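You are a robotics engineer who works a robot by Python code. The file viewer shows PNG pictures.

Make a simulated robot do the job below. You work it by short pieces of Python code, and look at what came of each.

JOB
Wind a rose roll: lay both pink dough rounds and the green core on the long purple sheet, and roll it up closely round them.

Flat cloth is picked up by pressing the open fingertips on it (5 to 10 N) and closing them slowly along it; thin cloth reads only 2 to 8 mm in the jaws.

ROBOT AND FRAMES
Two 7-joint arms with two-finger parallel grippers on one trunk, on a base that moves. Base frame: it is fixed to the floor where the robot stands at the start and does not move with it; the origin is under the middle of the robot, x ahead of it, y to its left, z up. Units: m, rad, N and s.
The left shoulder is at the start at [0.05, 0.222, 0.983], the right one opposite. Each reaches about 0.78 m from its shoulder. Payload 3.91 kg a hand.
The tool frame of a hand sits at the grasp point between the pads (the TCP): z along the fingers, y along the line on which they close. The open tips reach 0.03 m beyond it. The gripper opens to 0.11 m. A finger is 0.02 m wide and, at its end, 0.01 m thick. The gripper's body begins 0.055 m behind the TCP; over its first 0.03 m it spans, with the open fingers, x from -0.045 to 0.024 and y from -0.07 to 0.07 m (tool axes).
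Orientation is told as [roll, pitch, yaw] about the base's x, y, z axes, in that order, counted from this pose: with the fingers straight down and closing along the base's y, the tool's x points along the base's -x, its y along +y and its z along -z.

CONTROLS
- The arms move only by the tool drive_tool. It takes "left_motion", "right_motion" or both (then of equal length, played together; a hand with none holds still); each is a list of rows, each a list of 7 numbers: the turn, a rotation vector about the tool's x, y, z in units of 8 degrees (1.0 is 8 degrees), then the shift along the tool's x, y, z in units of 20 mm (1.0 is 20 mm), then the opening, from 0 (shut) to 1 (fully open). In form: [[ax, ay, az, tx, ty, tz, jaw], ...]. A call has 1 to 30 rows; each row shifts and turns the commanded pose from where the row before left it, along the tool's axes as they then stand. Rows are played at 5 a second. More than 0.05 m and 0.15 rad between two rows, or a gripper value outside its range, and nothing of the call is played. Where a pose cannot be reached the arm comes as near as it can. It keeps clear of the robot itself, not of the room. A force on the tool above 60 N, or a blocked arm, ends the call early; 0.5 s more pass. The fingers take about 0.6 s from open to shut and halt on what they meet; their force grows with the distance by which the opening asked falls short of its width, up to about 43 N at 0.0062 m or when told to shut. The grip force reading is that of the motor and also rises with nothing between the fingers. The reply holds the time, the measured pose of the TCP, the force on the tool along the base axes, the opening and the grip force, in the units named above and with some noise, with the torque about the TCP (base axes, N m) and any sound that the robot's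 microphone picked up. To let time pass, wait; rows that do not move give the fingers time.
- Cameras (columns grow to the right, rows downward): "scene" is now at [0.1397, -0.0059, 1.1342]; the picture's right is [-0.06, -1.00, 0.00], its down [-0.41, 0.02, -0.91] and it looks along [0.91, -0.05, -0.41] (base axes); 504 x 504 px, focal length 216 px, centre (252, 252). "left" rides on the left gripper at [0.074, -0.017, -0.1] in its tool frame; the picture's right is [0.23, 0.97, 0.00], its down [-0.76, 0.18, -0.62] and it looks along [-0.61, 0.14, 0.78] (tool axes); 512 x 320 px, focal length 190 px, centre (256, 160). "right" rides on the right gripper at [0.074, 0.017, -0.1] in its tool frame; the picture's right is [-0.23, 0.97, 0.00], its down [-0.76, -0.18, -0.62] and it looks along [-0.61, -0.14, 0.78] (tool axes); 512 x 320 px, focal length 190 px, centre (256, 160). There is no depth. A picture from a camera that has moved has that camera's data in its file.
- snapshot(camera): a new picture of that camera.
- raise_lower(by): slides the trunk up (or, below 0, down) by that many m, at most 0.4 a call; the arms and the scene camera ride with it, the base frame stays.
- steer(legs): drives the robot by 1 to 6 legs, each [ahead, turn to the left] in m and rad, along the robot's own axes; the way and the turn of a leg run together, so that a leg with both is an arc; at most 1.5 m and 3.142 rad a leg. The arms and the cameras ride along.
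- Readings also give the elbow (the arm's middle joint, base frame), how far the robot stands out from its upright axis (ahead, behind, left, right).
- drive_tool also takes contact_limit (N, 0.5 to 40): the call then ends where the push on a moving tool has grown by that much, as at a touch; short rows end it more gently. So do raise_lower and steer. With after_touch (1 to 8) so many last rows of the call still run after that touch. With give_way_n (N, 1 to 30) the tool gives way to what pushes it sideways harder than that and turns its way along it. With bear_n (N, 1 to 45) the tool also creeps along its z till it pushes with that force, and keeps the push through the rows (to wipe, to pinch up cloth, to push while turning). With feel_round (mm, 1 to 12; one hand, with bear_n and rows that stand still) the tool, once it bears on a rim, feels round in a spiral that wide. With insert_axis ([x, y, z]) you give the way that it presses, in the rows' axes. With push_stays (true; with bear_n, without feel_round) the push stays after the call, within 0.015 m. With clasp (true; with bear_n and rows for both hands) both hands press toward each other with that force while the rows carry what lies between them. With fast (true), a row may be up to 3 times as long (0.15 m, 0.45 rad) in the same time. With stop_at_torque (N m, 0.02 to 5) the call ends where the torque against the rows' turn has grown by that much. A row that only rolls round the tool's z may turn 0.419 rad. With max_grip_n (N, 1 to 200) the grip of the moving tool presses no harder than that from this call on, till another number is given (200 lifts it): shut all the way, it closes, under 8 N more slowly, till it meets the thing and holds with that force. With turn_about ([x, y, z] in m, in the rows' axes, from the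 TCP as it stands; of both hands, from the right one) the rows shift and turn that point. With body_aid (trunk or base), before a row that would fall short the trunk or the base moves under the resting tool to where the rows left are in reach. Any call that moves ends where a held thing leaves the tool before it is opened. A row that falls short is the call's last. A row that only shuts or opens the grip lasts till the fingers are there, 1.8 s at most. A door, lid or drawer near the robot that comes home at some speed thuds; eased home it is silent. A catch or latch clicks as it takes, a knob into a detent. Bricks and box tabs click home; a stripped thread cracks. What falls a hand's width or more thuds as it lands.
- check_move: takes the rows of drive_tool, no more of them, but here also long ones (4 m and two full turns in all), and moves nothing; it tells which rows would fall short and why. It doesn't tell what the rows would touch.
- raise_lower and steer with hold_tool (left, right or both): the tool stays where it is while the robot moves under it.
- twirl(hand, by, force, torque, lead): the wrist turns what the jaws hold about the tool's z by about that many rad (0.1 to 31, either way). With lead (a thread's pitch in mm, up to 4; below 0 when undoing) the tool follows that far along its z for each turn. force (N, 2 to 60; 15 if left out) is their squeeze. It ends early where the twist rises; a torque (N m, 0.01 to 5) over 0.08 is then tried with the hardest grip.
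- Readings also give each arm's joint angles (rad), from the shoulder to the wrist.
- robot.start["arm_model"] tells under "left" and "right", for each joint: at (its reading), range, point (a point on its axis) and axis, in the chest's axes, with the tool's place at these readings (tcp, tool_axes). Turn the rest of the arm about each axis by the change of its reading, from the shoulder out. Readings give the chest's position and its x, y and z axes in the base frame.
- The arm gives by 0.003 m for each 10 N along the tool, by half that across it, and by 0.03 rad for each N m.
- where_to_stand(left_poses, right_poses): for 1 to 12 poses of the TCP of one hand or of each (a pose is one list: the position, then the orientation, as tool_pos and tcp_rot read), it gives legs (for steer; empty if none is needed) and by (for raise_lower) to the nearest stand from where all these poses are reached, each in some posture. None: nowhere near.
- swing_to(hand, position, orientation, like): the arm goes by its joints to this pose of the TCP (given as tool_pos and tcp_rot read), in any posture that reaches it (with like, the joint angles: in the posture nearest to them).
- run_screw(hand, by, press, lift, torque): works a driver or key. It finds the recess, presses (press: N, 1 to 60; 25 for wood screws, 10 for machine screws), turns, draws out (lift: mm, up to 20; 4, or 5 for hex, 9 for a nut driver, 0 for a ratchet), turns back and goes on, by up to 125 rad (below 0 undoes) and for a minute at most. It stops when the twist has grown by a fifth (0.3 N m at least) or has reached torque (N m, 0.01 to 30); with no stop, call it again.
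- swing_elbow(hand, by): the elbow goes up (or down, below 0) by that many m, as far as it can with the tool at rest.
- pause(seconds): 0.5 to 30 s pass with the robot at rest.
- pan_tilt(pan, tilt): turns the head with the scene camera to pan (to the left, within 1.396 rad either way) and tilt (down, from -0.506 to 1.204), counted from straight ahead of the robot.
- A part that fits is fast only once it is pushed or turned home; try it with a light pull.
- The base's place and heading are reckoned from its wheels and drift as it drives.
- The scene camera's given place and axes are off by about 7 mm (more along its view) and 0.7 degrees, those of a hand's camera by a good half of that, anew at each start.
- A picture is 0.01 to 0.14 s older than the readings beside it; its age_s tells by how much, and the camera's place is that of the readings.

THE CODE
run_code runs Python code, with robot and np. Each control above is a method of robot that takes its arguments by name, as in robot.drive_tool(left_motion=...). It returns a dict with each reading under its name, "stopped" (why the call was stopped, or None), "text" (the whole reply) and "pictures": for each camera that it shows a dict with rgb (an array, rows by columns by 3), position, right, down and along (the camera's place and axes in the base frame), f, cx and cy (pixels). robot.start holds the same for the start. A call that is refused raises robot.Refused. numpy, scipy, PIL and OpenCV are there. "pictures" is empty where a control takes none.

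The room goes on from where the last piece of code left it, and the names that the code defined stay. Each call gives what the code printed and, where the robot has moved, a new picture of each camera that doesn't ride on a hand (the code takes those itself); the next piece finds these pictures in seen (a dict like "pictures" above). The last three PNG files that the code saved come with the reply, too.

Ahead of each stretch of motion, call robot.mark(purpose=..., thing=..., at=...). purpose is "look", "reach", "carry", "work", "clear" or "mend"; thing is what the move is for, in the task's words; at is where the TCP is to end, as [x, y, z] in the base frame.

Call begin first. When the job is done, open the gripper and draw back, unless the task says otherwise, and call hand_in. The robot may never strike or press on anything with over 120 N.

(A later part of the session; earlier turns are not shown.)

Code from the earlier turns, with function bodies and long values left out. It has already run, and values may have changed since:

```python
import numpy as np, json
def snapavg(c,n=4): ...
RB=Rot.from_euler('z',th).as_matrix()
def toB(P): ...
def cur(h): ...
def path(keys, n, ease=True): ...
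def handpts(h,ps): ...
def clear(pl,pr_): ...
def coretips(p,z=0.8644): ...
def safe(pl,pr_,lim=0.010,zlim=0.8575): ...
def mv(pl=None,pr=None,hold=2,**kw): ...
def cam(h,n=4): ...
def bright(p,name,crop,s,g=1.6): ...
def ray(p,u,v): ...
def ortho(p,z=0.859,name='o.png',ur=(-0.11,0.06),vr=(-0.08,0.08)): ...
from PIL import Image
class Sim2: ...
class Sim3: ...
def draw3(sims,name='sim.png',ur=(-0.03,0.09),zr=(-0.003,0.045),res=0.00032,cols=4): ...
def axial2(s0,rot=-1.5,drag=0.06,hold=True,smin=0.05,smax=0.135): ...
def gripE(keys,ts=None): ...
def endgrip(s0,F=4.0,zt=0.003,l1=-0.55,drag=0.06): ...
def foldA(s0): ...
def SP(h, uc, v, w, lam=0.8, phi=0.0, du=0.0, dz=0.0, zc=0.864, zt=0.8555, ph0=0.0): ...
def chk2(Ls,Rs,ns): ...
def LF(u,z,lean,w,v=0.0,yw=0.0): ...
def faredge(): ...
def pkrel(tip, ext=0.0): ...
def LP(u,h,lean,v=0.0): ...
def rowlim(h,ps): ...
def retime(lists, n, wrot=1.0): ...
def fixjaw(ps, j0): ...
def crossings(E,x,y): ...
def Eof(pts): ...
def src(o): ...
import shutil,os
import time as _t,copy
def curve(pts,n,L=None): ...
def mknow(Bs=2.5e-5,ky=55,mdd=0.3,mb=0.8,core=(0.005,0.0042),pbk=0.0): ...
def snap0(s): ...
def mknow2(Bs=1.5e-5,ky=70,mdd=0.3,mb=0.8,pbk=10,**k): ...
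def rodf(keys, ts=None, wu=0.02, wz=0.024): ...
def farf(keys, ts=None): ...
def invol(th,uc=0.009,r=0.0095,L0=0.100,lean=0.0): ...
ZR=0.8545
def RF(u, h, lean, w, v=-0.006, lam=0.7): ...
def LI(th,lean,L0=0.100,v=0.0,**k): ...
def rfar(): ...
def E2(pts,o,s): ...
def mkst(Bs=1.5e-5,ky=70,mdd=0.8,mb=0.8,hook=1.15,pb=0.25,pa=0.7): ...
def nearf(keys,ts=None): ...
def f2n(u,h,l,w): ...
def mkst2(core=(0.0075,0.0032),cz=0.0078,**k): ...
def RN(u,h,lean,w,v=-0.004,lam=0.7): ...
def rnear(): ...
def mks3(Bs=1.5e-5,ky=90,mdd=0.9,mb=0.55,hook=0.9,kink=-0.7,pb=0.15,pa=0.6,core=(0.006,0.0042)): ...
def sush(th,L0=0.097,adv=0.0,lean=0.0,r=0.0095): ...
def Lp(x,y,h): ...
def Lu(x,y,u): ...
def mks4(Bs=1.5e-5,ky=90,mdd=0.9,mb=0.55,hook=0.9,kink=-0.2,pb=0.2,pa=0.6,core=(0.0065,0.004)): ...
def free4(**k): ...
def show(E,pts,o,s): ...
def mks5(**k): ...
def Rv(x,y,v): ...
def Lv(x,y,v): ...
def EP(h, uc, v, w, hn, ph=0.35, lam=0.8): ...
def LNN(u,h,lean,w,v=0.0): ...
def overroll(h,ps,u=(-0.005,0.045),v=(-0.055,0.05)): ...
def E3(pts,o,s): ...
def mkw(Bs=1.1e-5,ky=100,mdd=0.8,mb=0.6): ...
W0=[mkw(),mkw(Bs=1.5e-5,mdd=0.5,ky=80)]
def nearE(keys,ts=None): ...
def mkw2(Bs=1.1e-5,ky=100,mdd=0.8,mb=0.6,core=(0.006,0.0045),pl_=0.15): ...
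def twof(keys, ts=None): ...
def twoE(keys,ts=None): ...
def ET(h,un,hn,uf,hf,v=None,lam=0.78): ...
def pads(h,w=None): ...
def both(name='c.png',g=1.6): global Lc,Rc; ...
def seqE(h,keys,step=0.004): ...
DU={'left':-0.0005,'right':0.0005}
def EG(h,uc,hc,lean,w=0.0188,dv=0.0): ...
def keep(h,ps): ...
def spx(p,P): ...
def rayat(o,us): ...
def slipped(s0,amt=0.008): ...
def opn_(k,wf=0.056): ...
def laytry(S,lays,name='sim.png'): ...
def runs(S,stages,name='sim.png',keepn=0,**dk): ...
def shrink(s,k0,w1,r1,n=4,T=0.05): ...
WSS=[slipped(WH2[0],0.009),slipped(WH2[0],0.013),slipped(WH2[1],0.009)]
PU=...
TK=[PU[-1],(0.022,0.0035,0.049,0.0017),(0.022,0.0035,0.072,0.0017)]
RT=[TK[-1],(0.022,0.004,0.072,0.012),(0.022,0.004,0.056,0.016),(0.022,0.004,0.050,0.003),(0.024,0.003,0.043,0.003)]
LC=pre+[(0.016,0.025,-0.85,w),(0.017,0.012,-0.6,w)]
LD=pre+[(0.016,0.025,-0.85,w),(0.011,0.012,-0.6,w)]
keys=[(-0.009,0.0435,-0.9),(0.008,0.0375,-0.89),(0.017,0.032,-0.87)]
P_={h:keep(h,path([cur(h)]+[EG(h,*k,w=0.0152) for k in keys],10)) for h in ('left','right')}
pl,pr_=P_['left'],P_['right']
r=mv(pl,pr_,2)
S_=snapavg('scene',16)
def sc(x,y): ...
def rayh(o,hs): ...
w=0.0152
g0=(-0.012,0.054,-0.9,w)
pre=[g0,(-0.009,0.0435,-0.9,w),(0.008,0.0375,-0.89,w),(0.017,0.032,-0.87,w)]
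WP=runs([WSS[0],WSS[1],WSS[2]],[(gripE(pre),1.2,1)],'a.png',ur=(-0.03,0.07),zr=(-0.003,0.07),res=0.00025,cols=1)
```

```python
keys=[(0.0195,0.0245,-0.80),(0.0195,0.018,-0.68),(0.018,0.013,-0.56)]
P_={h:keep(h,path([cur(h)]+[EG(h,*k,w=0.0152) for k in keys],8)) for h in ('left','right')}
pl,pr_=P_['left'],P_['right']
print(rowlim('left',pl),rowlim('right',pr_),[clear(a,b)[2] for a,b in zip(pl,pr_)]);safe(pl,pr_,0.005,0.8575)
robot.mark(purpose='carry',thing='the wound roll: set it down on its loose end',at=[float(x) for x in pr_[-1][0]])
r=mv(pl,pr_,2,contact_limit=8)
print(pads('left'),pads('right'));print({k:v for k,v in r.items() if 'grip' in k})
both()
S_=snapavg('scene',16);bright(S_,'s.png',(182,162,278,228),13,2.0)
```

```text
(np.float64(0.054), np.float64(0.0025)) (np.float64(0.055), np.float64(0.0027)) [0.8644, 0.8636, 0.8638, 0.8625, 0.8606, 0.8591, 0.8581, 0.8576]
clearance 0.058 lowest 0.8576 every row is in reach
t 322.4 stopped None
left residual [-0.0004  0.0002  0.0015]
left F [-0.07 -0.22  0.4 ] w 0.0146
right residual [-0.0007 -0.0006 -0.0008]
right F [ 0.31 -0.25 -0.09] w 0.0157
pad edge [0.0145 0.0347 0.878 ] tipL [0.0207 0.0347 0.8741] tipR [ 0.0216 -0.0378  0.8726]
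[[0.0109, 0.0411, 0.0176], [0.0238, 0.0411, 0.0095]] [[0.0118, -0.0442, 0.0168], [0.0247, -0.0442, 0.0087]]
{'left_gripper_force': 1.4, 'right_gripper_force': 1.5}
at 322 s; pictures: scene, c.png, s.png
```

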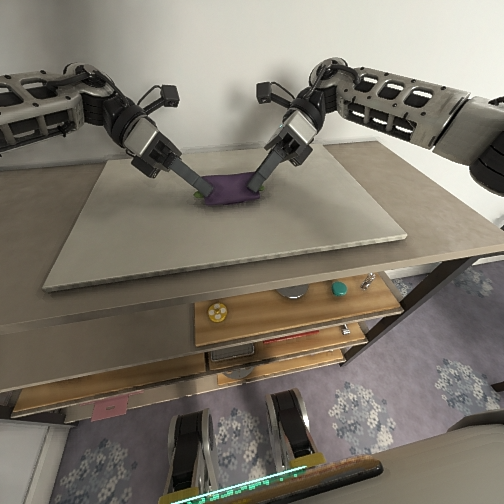

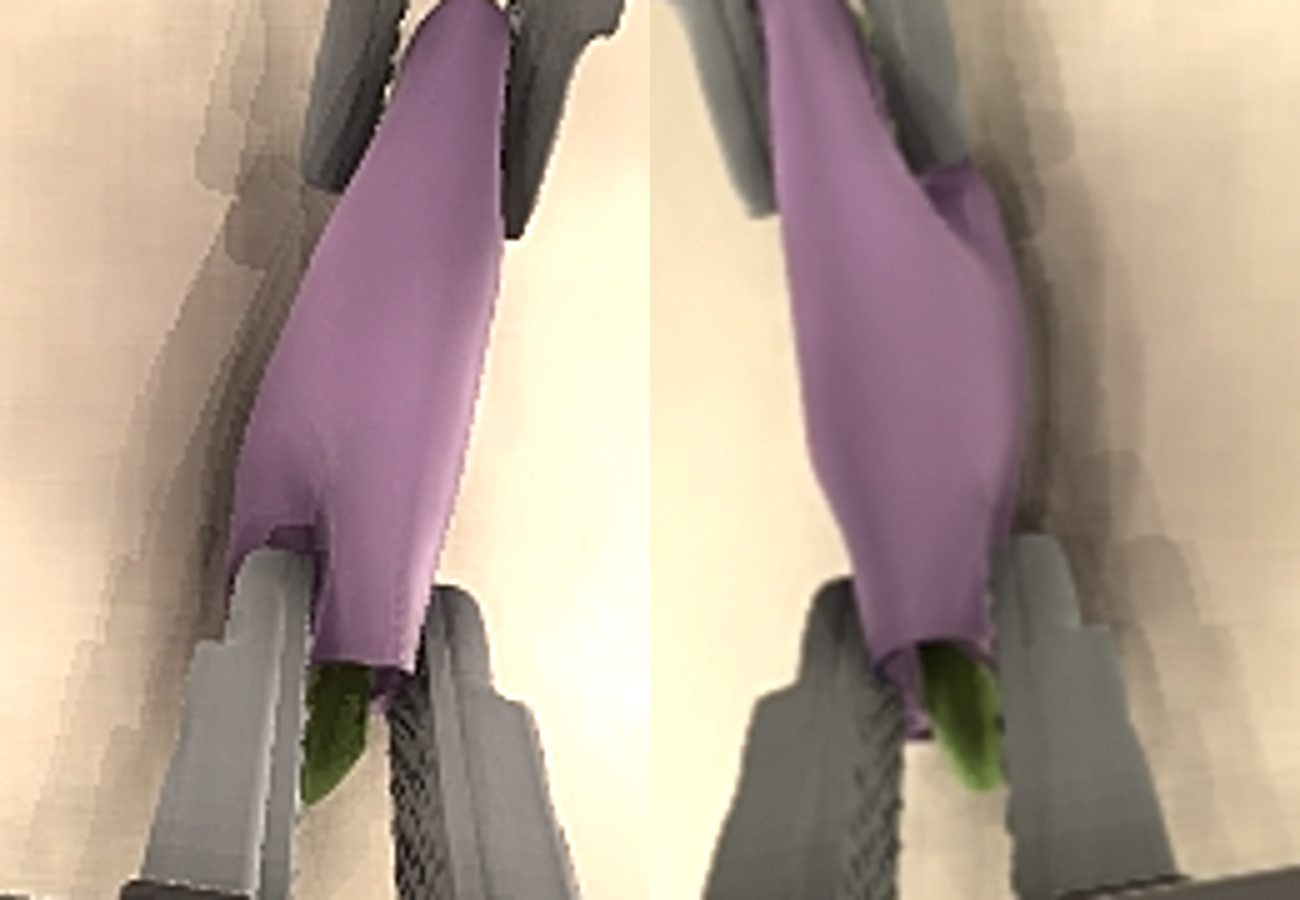

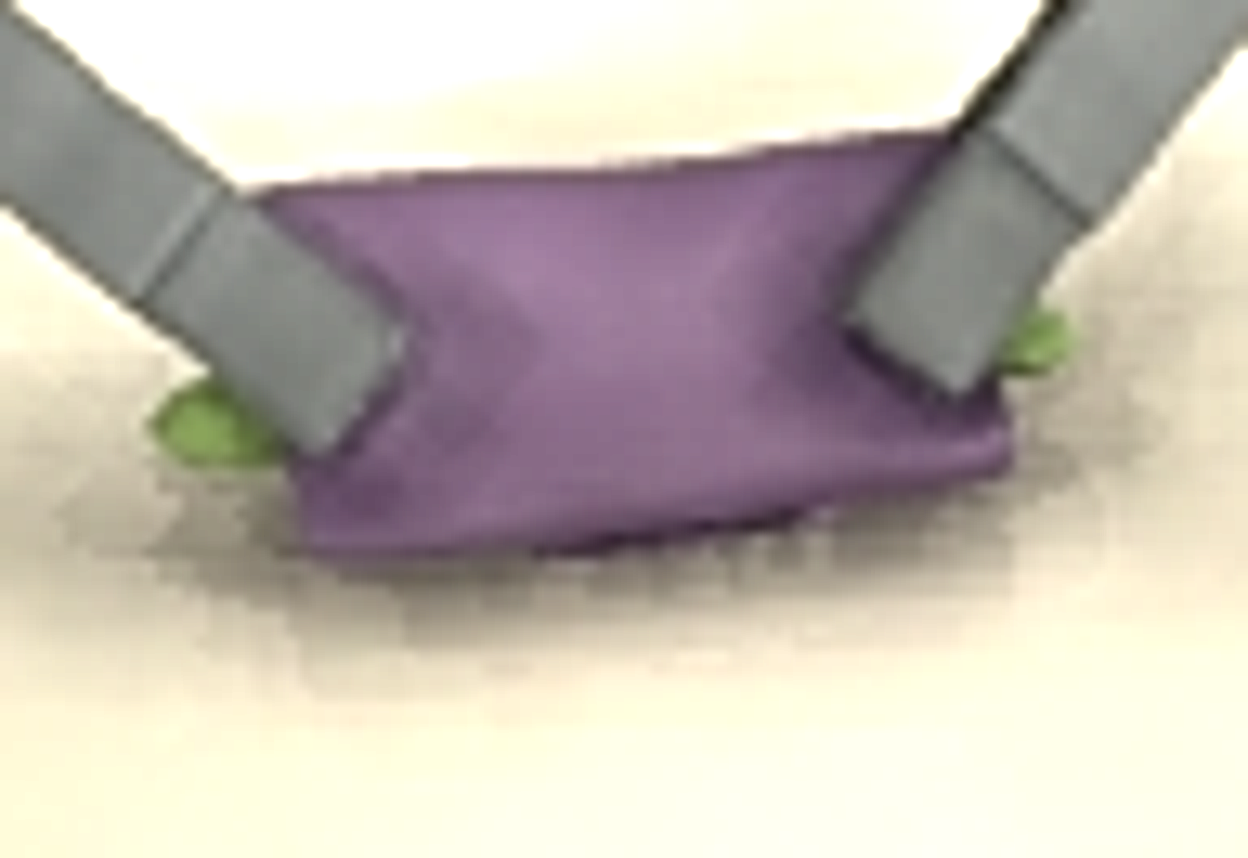

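```python
w=0.0152
dn=[(0.017,0.032,-0.87,w),(0.0195,0.0245,-0.80,w),(0.0195,0.018,-0.68,w),(0.018,0.013,-0.56,w)]
WD=runs(WP,[(gripE(dn),1.0,1)],'a.png')
c0=(0.0116,0.017,0.0244,0.009)
O1=[c0,(-0.003,0.020,0.028,0.008),(-0.016,0.020,0.036,0.008)]
O2=[c0,(0.002,0.019,0.031,0.007),(-0.012,0.020,0.046,0.007)]
O3=[c0,(0.010,0.011,0.0245,0.0055),(-0.003,0.012,0.030,0.005),(-0.016,0.014,0.040,0.006)]
out=[]
def stats(s):
    Z=s.X[s.id==0];z=Z@[1,1j];d=abs(z-s.cz[0]);return s.turns(),np.ptp(Z[:,0]).round(4),Z[:,1].max().round(4),d.max().round(4),d.mean().round(4),np.round(Z[0],4)
t0=_t.time()
for s0 in WD:
    for O_ in (O1,O2,O3):
        s=copy.deepcopy(s0);s.snaps=s.snaps[-1:];s.run(twoE(O_),0.8,3);s.run(lambda x:[],0.5,1);out.append(s);print(stats(s))
draw3(out,'b.png',ur=(-0.035,0.075),zr=(-0.003,0.05),res=0.00038,cols=5);os.remove('a.png');print(_t.time()-t0)
```

```text
563 u -0.0002 0.0418 top 0.0394 core (0.0198+0.0176j)
527 u -0.0033 0.0425 top 0.0391 core (0.0199+0.0178j)
552 u -0.0006 0.0405 top 0.0407 core (0.017+0.0188j)
time 14
(620, np.float64(0.0482), np.float64(0.0298), np.float64(0.031), np.float64(0.0177), array([0.0009, 0.0008]))
(619, np.float64(0.0481), np.float64(0.0296), np.float64(0.0308), np.float64(0.0177), array([0.001 , 0.0008]))
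(590, np.float64(0.0479), np.float64(0.0332), np.float64(0.0254), np.float64(0.0184), array([0.001 , 0.0008]))
(606, np.float64(0.0507), np.float64(0.0308), np.float64(0.0331), np.float64(0.0184), array([-0.0001,  0.0008]))
(497, np.float64(0.0607), np.float64(0.0233), np.float64(0.0439), np.float64(0.0214), array([-0.    ,  0.0009]))
(507, np.float64(0.0596), np.float64(0.0253), np.float64(0.0416), np.float64(0.0209), array([0.    , 0.0009]))
(591, np.float64(0.0547), np.float64(0.0279), np.float64(0.0278), np.float64(0.0175), array([0.0045, 0.0007]))
(587, np.float64(0.0549), np.float64(0.0281), np.float64(0.0287), np.float64(0.0178), array([0.0045, 0.0007]))
(576, np.float64(0.0529), np.float64(0.0295), np.float64(0.0285), np.float64(0.0181), array([0.0045, 0.0007]))
60.33477830886841
at 322 s; pictures: b.png
```

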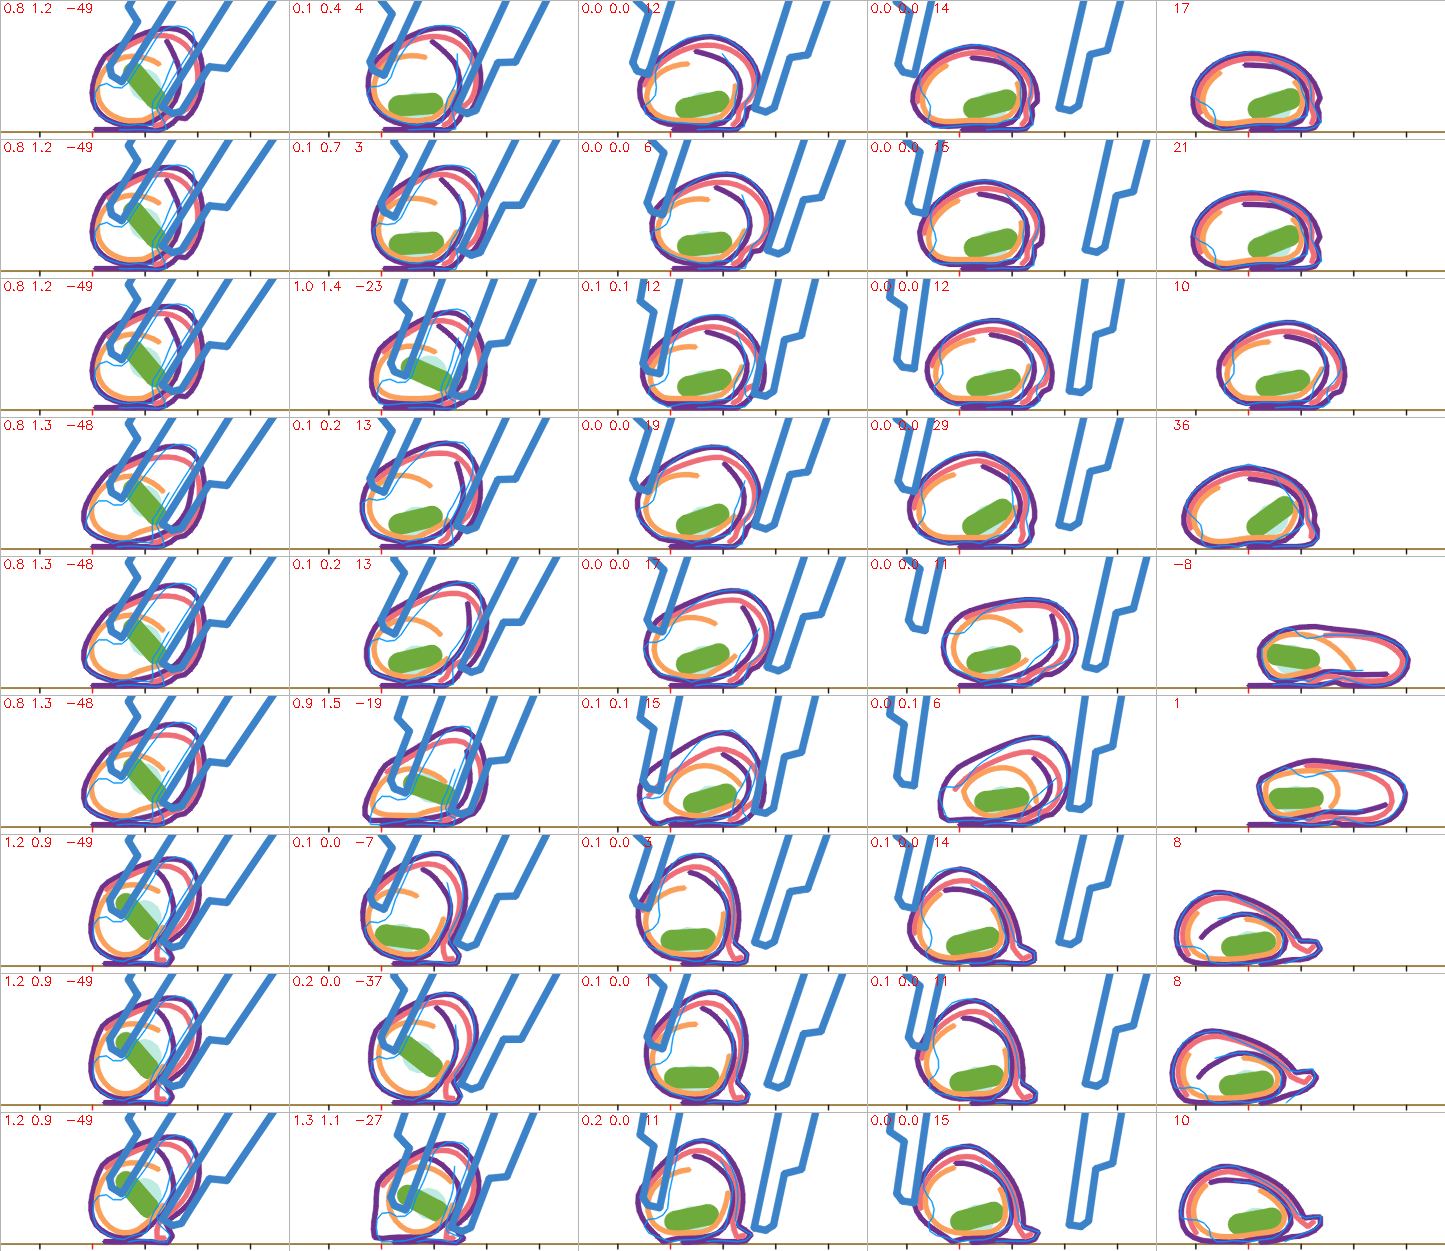

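```python
def seqO(h,keys,step=0.004):
    keys=np.array(keys,float)+[DU[h],0,DU[h],0];w=np.hypot(keys[:,2]-keys[:,0],keys[:,3]-keys[:,1]);s=w-w[0]
    n=max(1,int(round(s[-1]/step)));out=[]
    for t in np.linspace(0,s[-1],n+1)[1:]:
        q=[np.interp(t,s,keys[:,i]) for i in range(4)];out.append(ET(h,*q))
    return out
ko=[c0,(0.0055,0.0190,0.0255,0.0085),(-0.003,0.020,0.028,0.008)]
pl=seqO('left',ko,0.0036);pr_=seqO('right',ko,0.0036)
print(len(pl),[round(float(p[2])*0.11,4) for p in pl],rowlim('left',pl),rowlim('right',pr_));safe(pl,pr_,0.005,0.857)
robot.mark(purpose='clear',thing='the finished roll: let go',at=[float(x) for x in pr_[-1][0]])
r=mv(pl,pr_,2,max_grip_n=10)
print(pads('left'),pads('right'))
both()
S_=snapavg('scene',16);bright(S_,'s.png',(182,162,278,228),13,2.0)
```

```text
5 [0.0187, 0.0224, 0.0259, 0.0296, 0.0332] (np.float64(0.048), np.float64(0.0023)) (np.float64(0.048), np.float64(0.0024))
clearance 0.058 lowest 0.8577 every row is in reach
t 323.9 stopped None
left residual [ 0.0015 -0.      0.0017]
left F [-0.12 -0.05 -0.06] w 0.0307
right residual [ 0.0004  0.     -0.0002]
right F [ 0.06  0.43 -0.55] w 0.0328
pad edge [0.0004 0.0346 0.8812] tipL [0.0147 0.0346 0.8757] tipR [ 0.0154 -0.0376  0.8744]
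[[-0.003, 0.041, 0.0206], [0.028, 0.041, 0.0085]] [[-0.0024, -0.044, 0.0199], [0.0286, -0.044, 0.008]]
at 324 s; pictures: scene, c.png, s.png
```

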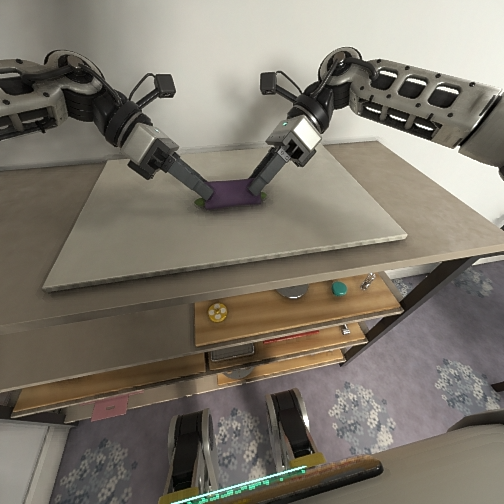

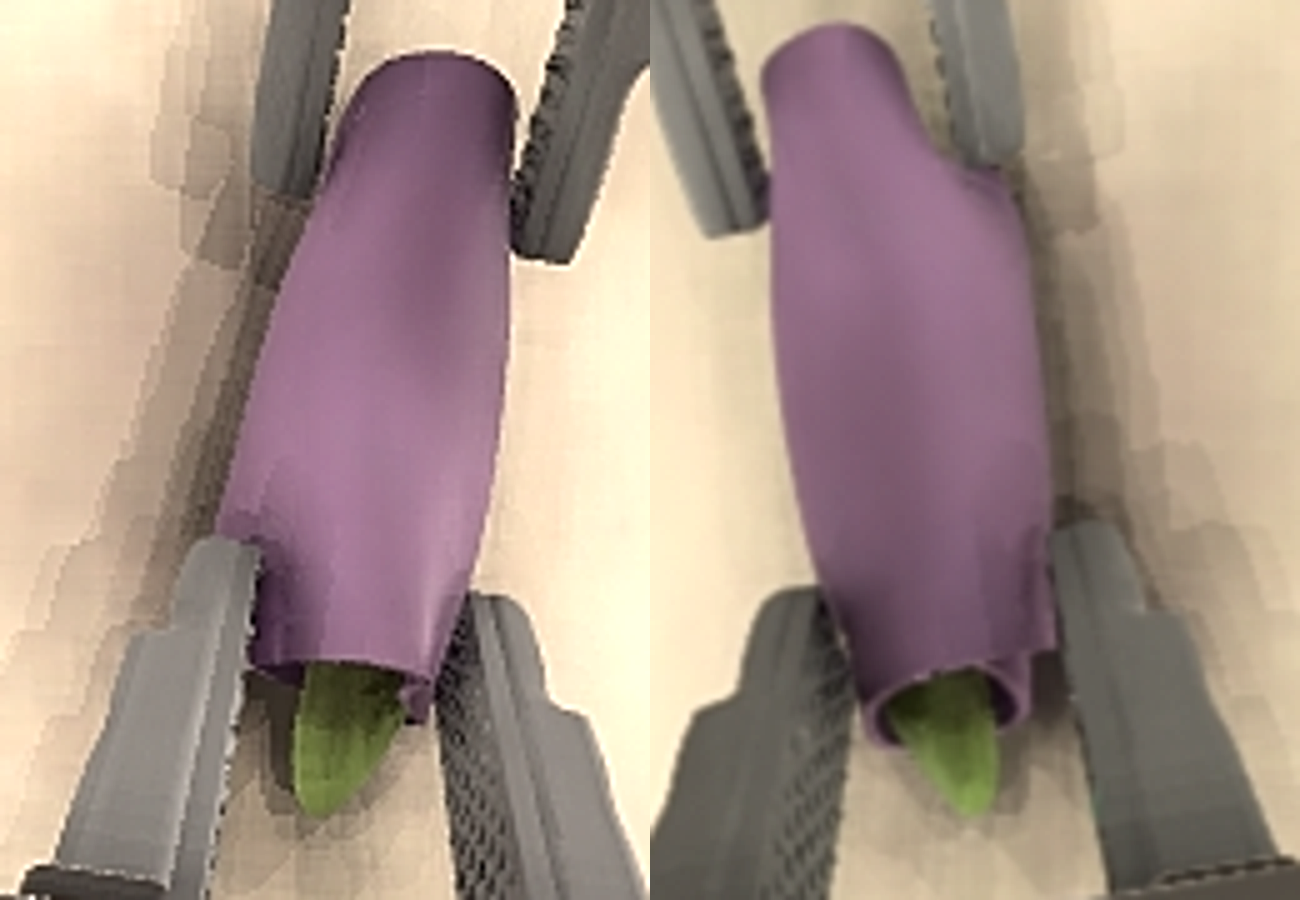

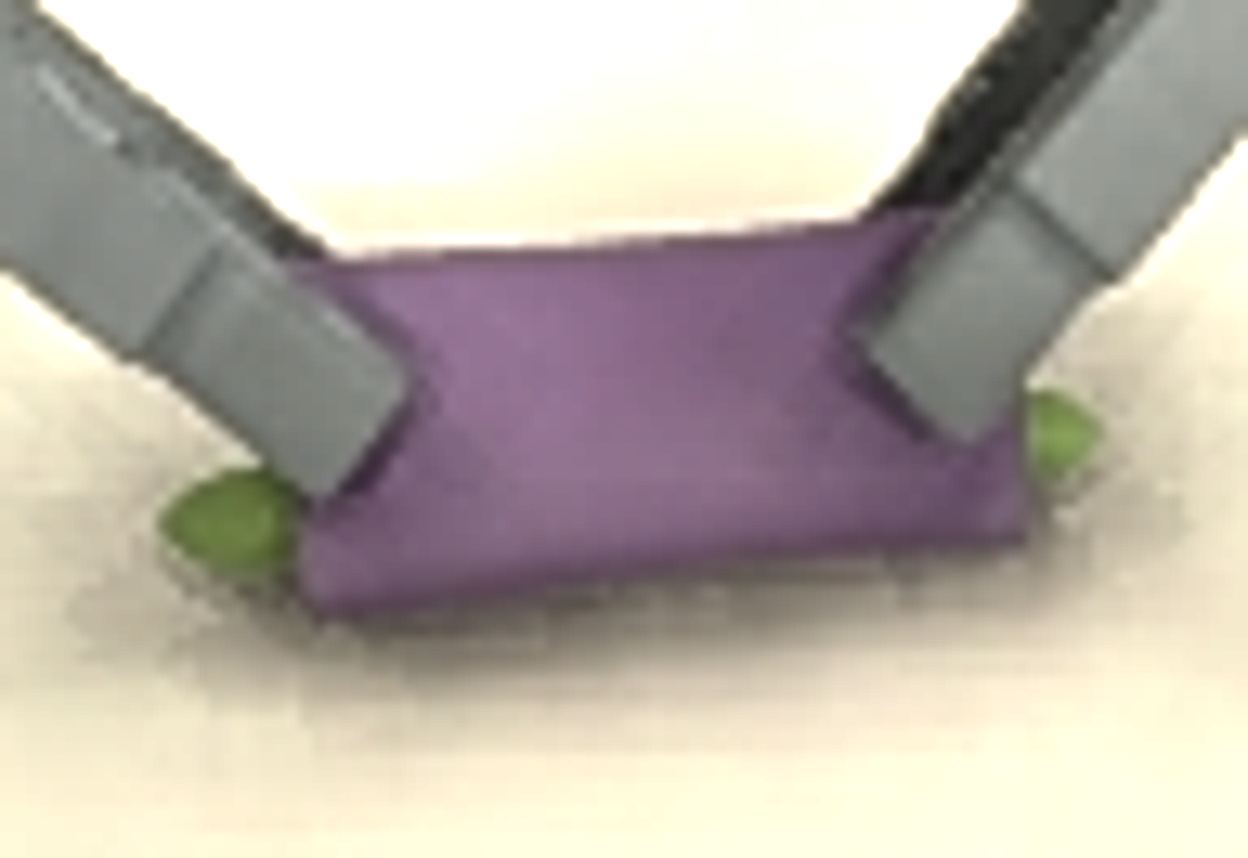

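```python
ko=[(-0.003,0.020,0.028,0.008),(-0.011,0.020,0.032,0.008),(-0.019,0.021,0.041,0.009)]
pl=seqO('left',ko,0.004);pr_=seqO('right',ko,0.004)
print(len(pl),[round(float(p[2])*0.11,4) for p in pl],rowlim('left',pl),rowlim('right',pr_));safe(pl,pr_,0.005,0.857)
robot.mark(purpose='clear',thing='the finished roll: let go',at=[float(x) for x in pr_[-1][0]])
r=mv(pl,pr_,2)
print(pads('left'),pads('right'))
both()
S_=snapavg('scene',16);bright(S_,'s.png',(182,162,278,228),13,2.0)
```

```text
7 [0.0372, 0.0412, 0.0452, 0.0492, 0.0532, 0.0572, 0.0612] (np.float64(0.041), np.float64(0.0022)) (np.float64(0.041), np.float64(0.0019))
clearance 0.058 lowest 0.8586 every row is in reach
t 325.9 stopped None
left residual [-0.0001  0.0003  0.0008]
left F [ 0.07  0.1  -0.07] w 0.0607
right residual [ 0.0002  0.0005 -0.0011]
right F [ 0.18  0.53 -0.24] w 0.0606
pad edge [-0.018   0.0347  0.8826] tipL [0.0117 0.0347 0.8767] tipR [ 0.0128 -0.0374  0.8753]
[[-0.0195, 0.0411, 0.0212], [0.0405, 0.0411, 0.0093]] [[-0.0184, -0.0438, 0.0206], [0.0416, -0.0438, 0.0086]]
at 326 s; pictures: scene, c.png, s.png
```

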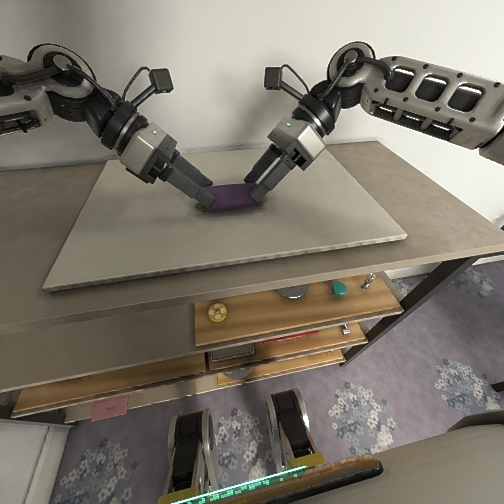

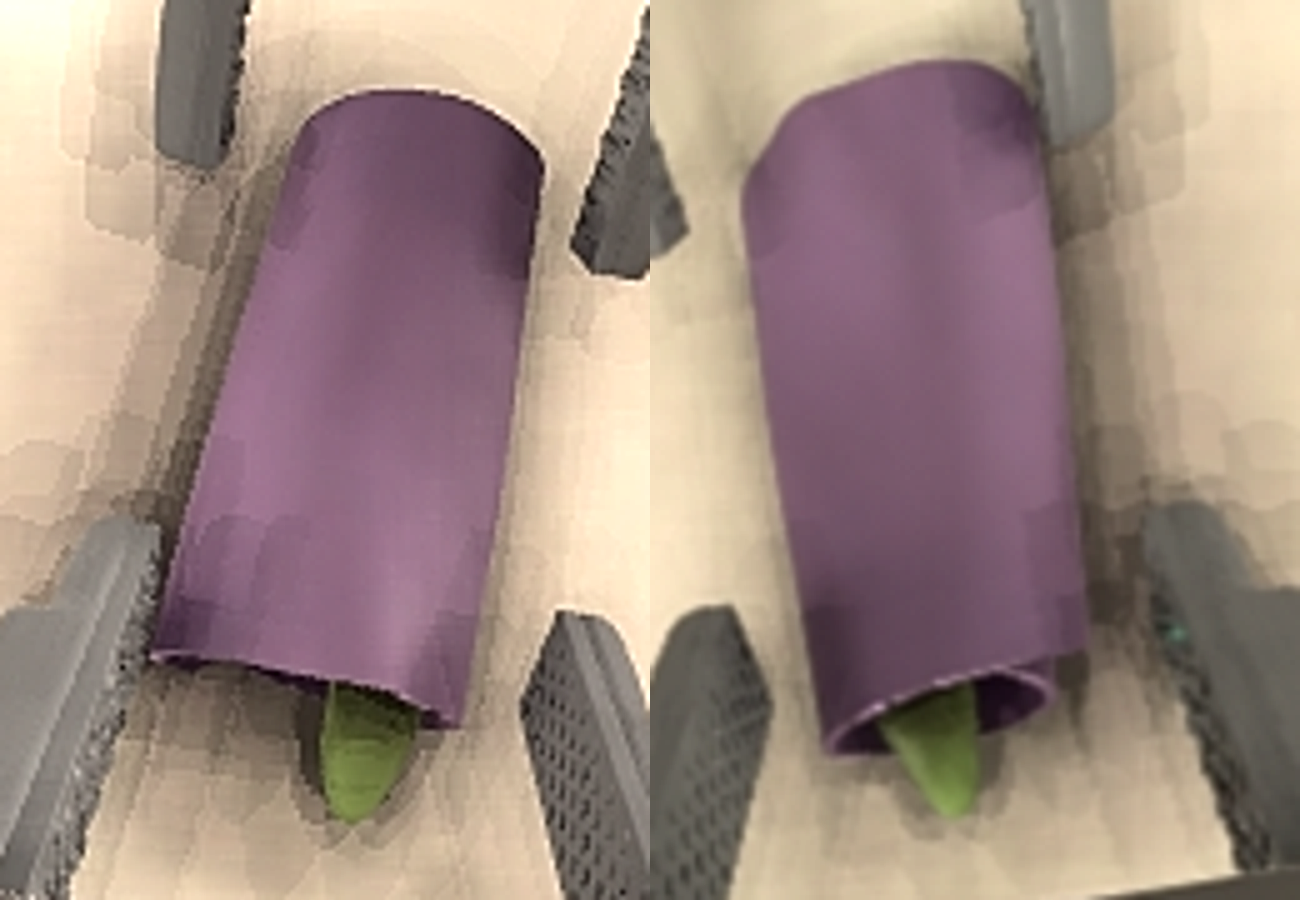

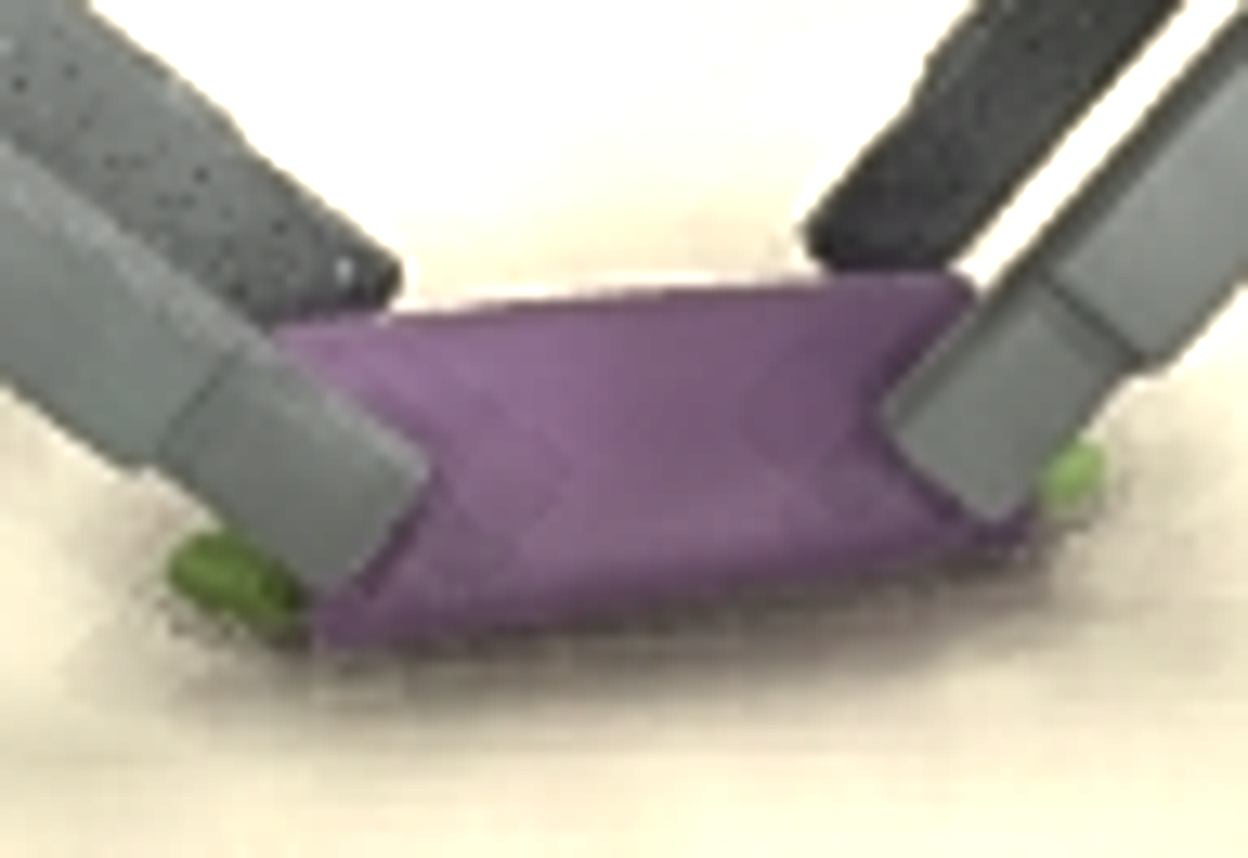

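```python
Lc=cam('left',12);Rc=cam('right',12)
ortho(Lc,ZR+0.012,'a.png',ur=(-0.04,0.06),vr=(-0.08,0.08))
ortho(Rc,ZR+0.012,'b.png',ur=(-0.04,0.06),vr=(-0.08,0.08))
print(coretips(Lc),coretips(Rc))
bright(Lc,'l.png',(208,125,288,180),14,2.0);bright(Rc,'r.png',(220,120,300,175),14,2.0)
im=Image.new('RGB',(1120,1540));im.paste(Image.open('l.png'),(0,0));im.paste(Image.open('r.png'),(0,770));os.remove('l.png');os.remove('r.png');im.save('c.png')
```

```text
[array([0.003 , 0.0634])] [array([ 0.0061, -0.0649])]
at 326 s; pictures: a.png, b.png, c.png
```

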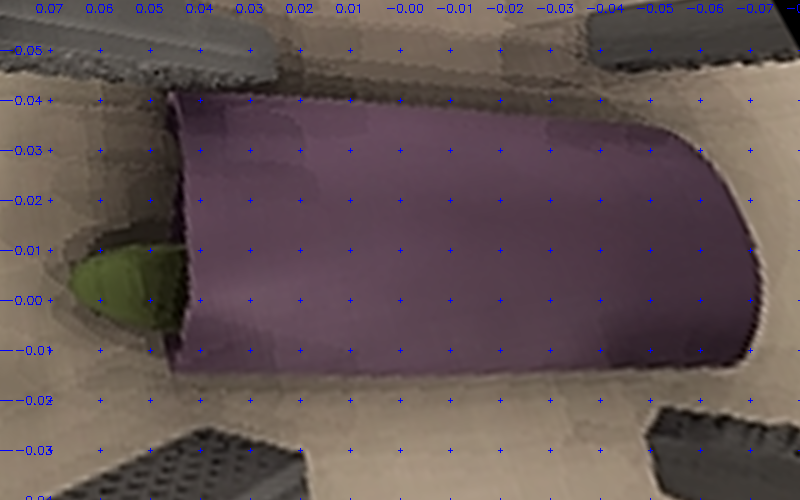

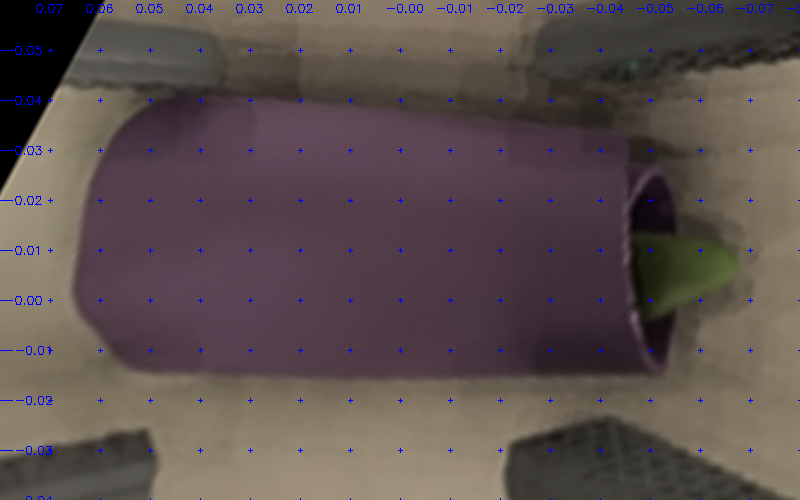

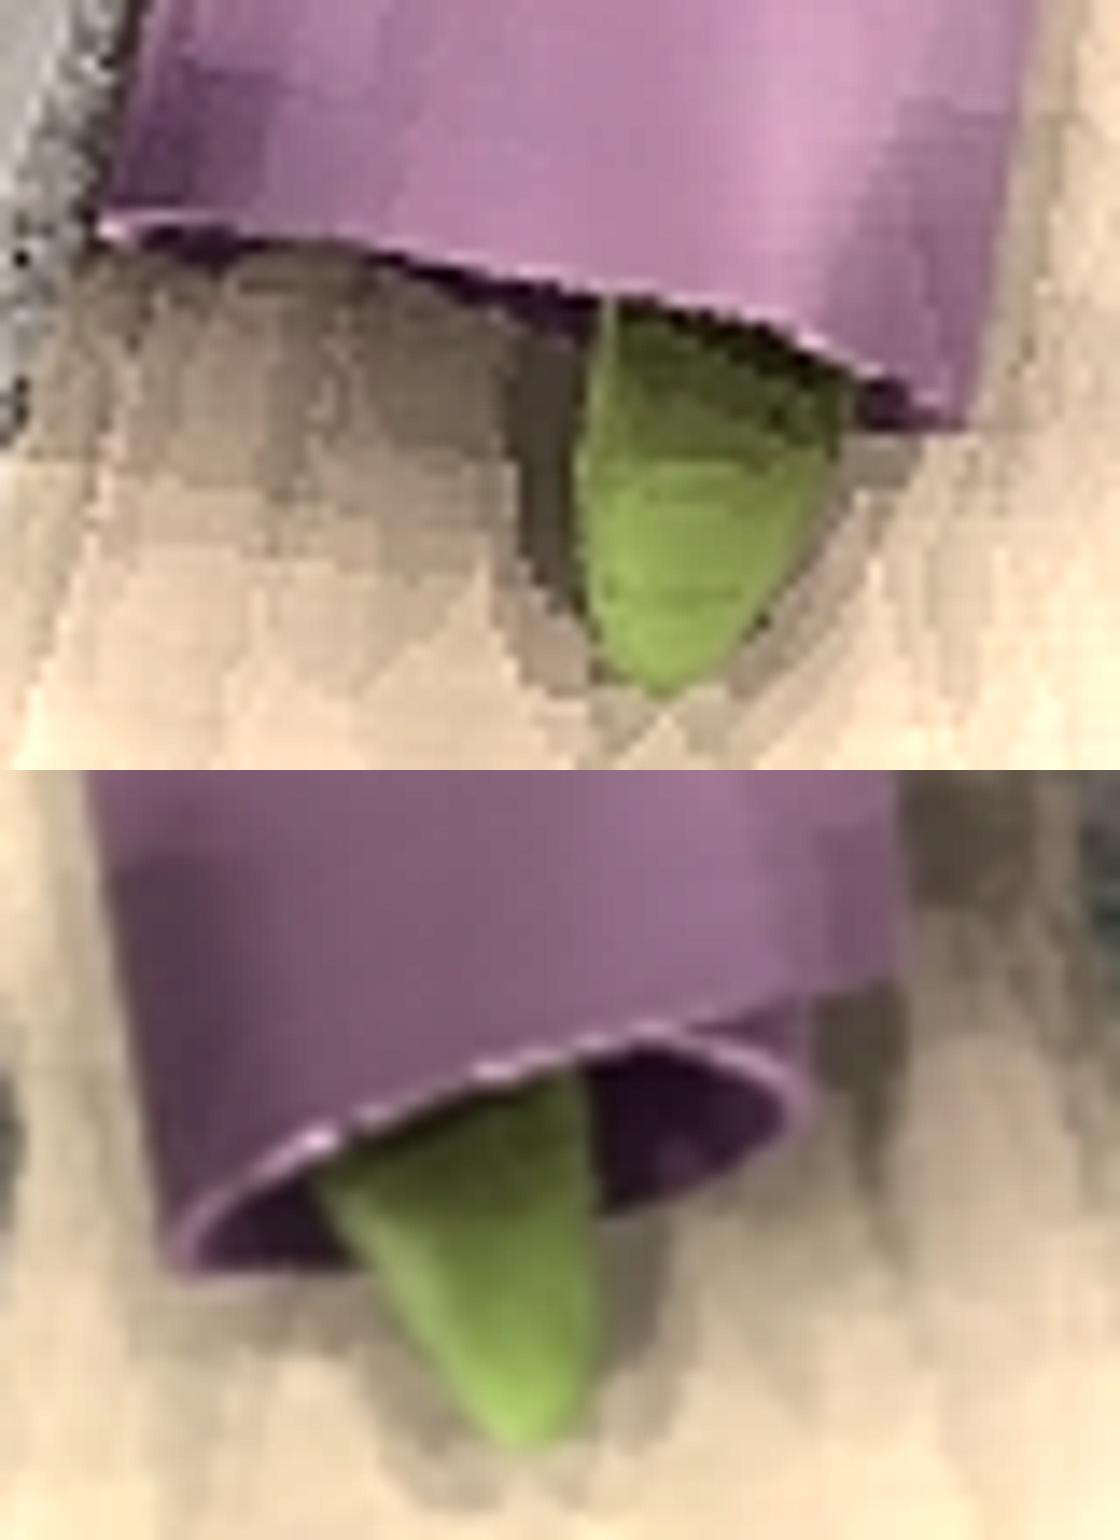

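```python
both()
# right end: outline in L, edge in R
E=E3([(272,215),(290,150),(302,125),(330,102),(370,91),(410,90),(450,97),(490,115),(520,138),(543,162),(541,190)],(185,10),5)
print('right end')
show(E,[(175,490),(200,445),(260,400),(320,368),(400,332),(490,300),(580,272),(660,255),(740,238),(820,222),(895,210)],(220,120),14)
E=E3([(215,262),(130,245),(100,228),(160,220),(240,222),(330,235),(420,252),(520,275),(610,292),(700,310),(800,340),(870,378),(930,405),(965,425)],(208,125),14)
print('left end')
show(E,[(743,200),(748,180),(770,150),(800,103),(840,84),(880,69),(920,61),(960,61),(1000,74),(1025,95),(1038,125)],(197-130,5),5)
```

```text
right end
(175, 490) [(-0.0067, -0.0544, 0.0259), (-0.0082, -0.0539, 0.0232)]
(200, 445) [(-0.0042, -0.0527, 0.0281)]
(260, 400) [(0.0011, -0.0517, 0.0311)]
(320, 368) [(0.0054, -0.0511, 0.0327)]
(400, 332) [(0.0105, -0.0505, 0.0338)]
(490, 300) [(0.0156, -0.0501, 0.034)]
(580, 272) [(0.0202, -0.0496, 0.033)]
(660, 255) [(0.024, -0.0494, 0.0313)]
(740, 238) [(0.0276, -0.049, 0.0293)]
(820, 222) [(0.0312, -0.0485, 0.026)]
(895, 210) [(0.0342, -0.0478, 0.0212)]
left end
(743, 200) [(-0.0106, 0.0465, 0.0182)]
(748, 180) [(-0.0074, 0.0466, 0.0215)]
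(770, 150) [(-0.0008, 0.0464, 0.0254)]
(800, 103) [(0.008, 0.0465, 0.0309)]
(840, 84) [(0.0151, 0.0464, 0.0308)]
(880, 69) [(0.0216, 0.0466, 0.0299)]
(920, 61) [(0.0276, 0.0463, 0.0282)]
(960, 61) [(0.0331, 0.0461, 0.0252)]
(1000, 74) [(0.0377, 0.0476, 0.0181)]
(1025, 95) [(0.0403, 0.0466, 0.013)]
(1038, 125) [(0.0407, 0.0452, 0.0074)]
at 326 s; pictures: c.png
```

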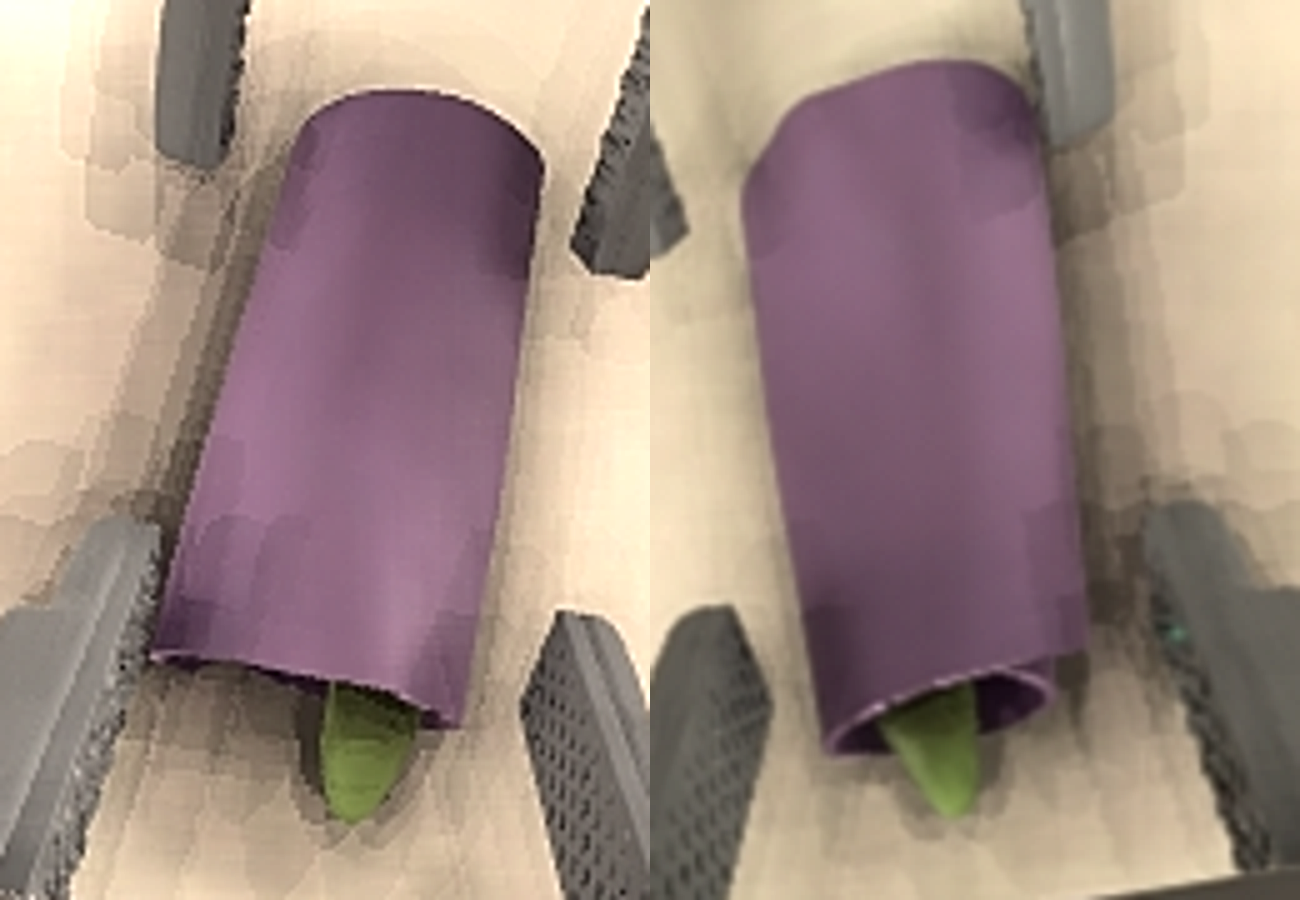

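```python
print(os.cpu_count())
def resamp(pts,n,L):
    c=curve(pts,400);s=np.r_[0,np.cumsum(np.linalg.norm(np.diff(c,axis=0),axis=1))];t=np.linspace(0,min(L,s[-1]),n);return np.c_[np.interp(t,s,c[:,0]),np.interp(t,s,c[:,1])],s[-1]
def mkn(Bs=1.1e-5,ky=100,mdd=0.8,mb=0.6,back=0.038,mf=1.2):
    s=Sim3(Bs=Bs,ky=ky,mdd=mdd,mb=mb,mf=mf,cores=((0.0065,0.0038),(0.0005,0.0068)));d=back-0.038
    Pp,L=resamp([(0.004,0.001),(0.015,0.001),(0.025+d,0.001),(0.034+d,0.005),(0.037+d,0.014),(0.032+d,0.025),(0.02,0.0312),(0.005,0.0305),(-0.007,0.024),(-0.013,0.013),(-0.009,0.0045),(0.002,0.003),(0.018,0.0047),(0.027+d,0.008),(0.0305+d,0.016),(0.026+d,0.0245),(0.016,0.0275),(0.004,0.0265)],63,0.1875)
    Pb,_=resamp([(0.017,0.0028),(0.026+d,0.003),(0.033+d,0.0065),(0.0352+d,0.014),(0.0307+d,0.0238),(0.0197,0.0294),(0.0054,0.0287),(-0.0058,0.0227),(-0.0105,0.016)],26,0.078)
    Pa,_=resamp([(-0.001,0.0238),(-0.006,0.0198),(-0.0098,0.012),(-0.0075,0.006),(0.002,0.0048),(0.0178,0.0065),(0.026+d,0.0095),(0.0287+d,0.016),(0.0248+d,0.0232),(0.016,0.0257)],26,0.078)
    e=s.cp[0];s.X=np.r_[Pp,Pb,Pa,Pp[e]+[s.OFF,0]];s.l0=np.linalg.norm(s.X[s.sg+1]-s.X[s.sg],axis=1);th=Sim2.angles(s);s.th0=th
    s.tp=th*0.15;m=s.id[s.bn]==2;s.tp[m]=th[m]*0.4
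    s.cz=np.array([0.008+0.0105j,s.OFF+0.005+0.0112j]);s.ca=0.05;s.snaps=[];s.run(lambda x:[],0.02,1);s.run(lambda x:[],0.7,2);return s
t0=_t.time();N0=[mkn(),mkn(Bs=1.8e-5,ky=80),mkn(Bs=1.8e-5,ky=100,mdd=0.55,mb=0.5)]
for s in N0: print(stats(s),s.l0[:62].sum().round(4),s.cz[0].round(4))
draw3(N0,ur=(-0.03,0.07),zr=(-0.003,0.04),res=0.00025,cols=3);print(_t.time()-t0)
```

```text
2
(493, np.float64(0.0529), np.float64(0.0279), np.float64(0.04), np.float64(0.0226), array([0.004 , 0.0008])) 0.1872 (0.006+0.0099j)
(515, np.float64(0.0498), np.float64(0.0323), np.float64(0.0351), np.float64(0.0216), array([0.004 , 0.0009])) 0.1872 (0.0066+0.0098j)
(513, np.float64(0.0499), np.float64(0.0329), np.float64(0.0361), np.float64(0.022), array([0.004 , 0.0009])) 0.1872 (0.0079+0.0105j)
9.87451457977295
at 326 s; pictures: sim.png
```

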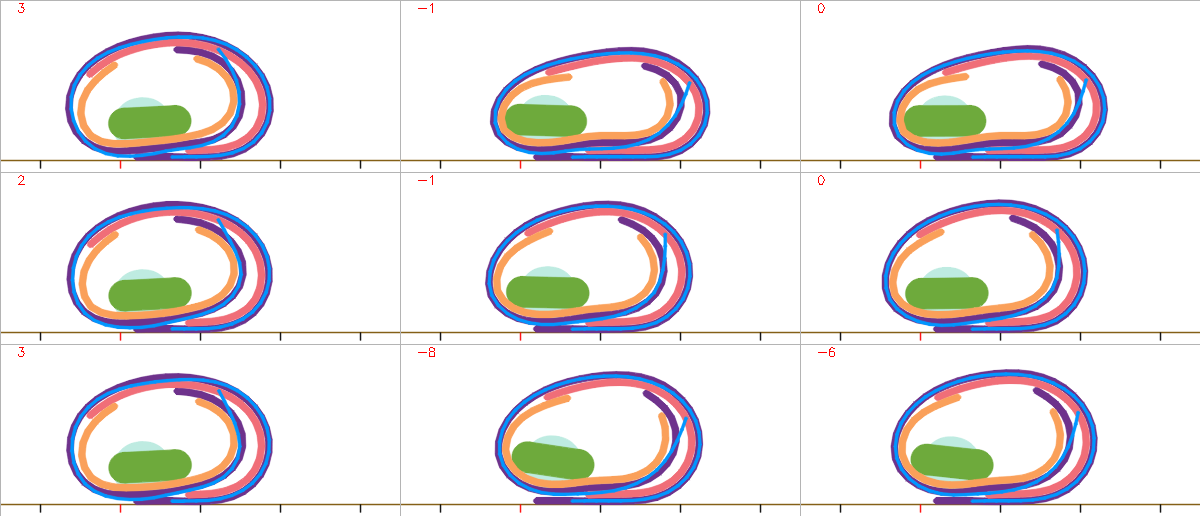

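```python
S1=[(-0.018,0.020,0.040,0.036),(-0.014,0.006,0.038,0.020),(-0.008,0.002,0.036,0.005),(0.004,0.004,0.034,0.005),(0.013,0.0045,0.032,0.0045)]
N1=runs(N0[1:],[(twoE(S1),1.2,4)],'a.png',ur=(-0.03,0.08),zr=(-0.003,0.06))
N2=[]
for s0 in N1:
    s=copy.deepcopy(s0);k0=(0.0225,0.0045,0.0,0.019);shrink(s,k0,0.0152,0.0056);w=0.0152
    s.run(gripE([k0[:3]+(w,)]*2),0.05,1)
    s.run(gripE([k0[:3]+(w,),(0.026,0.025,0.15,w),(0.026,0.044,0.35,w),(0.012,0.034,0.3,w),(0.002,0.018,0.1,w),(0.002,0.004,0.0,w)]),1.8,5);N2.append(s)
draw3(N2,'a.png',ur=(-0.04,0.08),zr=(-0.003,0.085),res=0.00042,cols=5)
```

```text
552 u -0.0014 0.0476 top 0.0325 core (0.0206+0.0111j)
530 u 0.0014 0.0506 top 0.0319 core (0.0218+0.011j)
time 10
at 326 s; pictures: a.png
```

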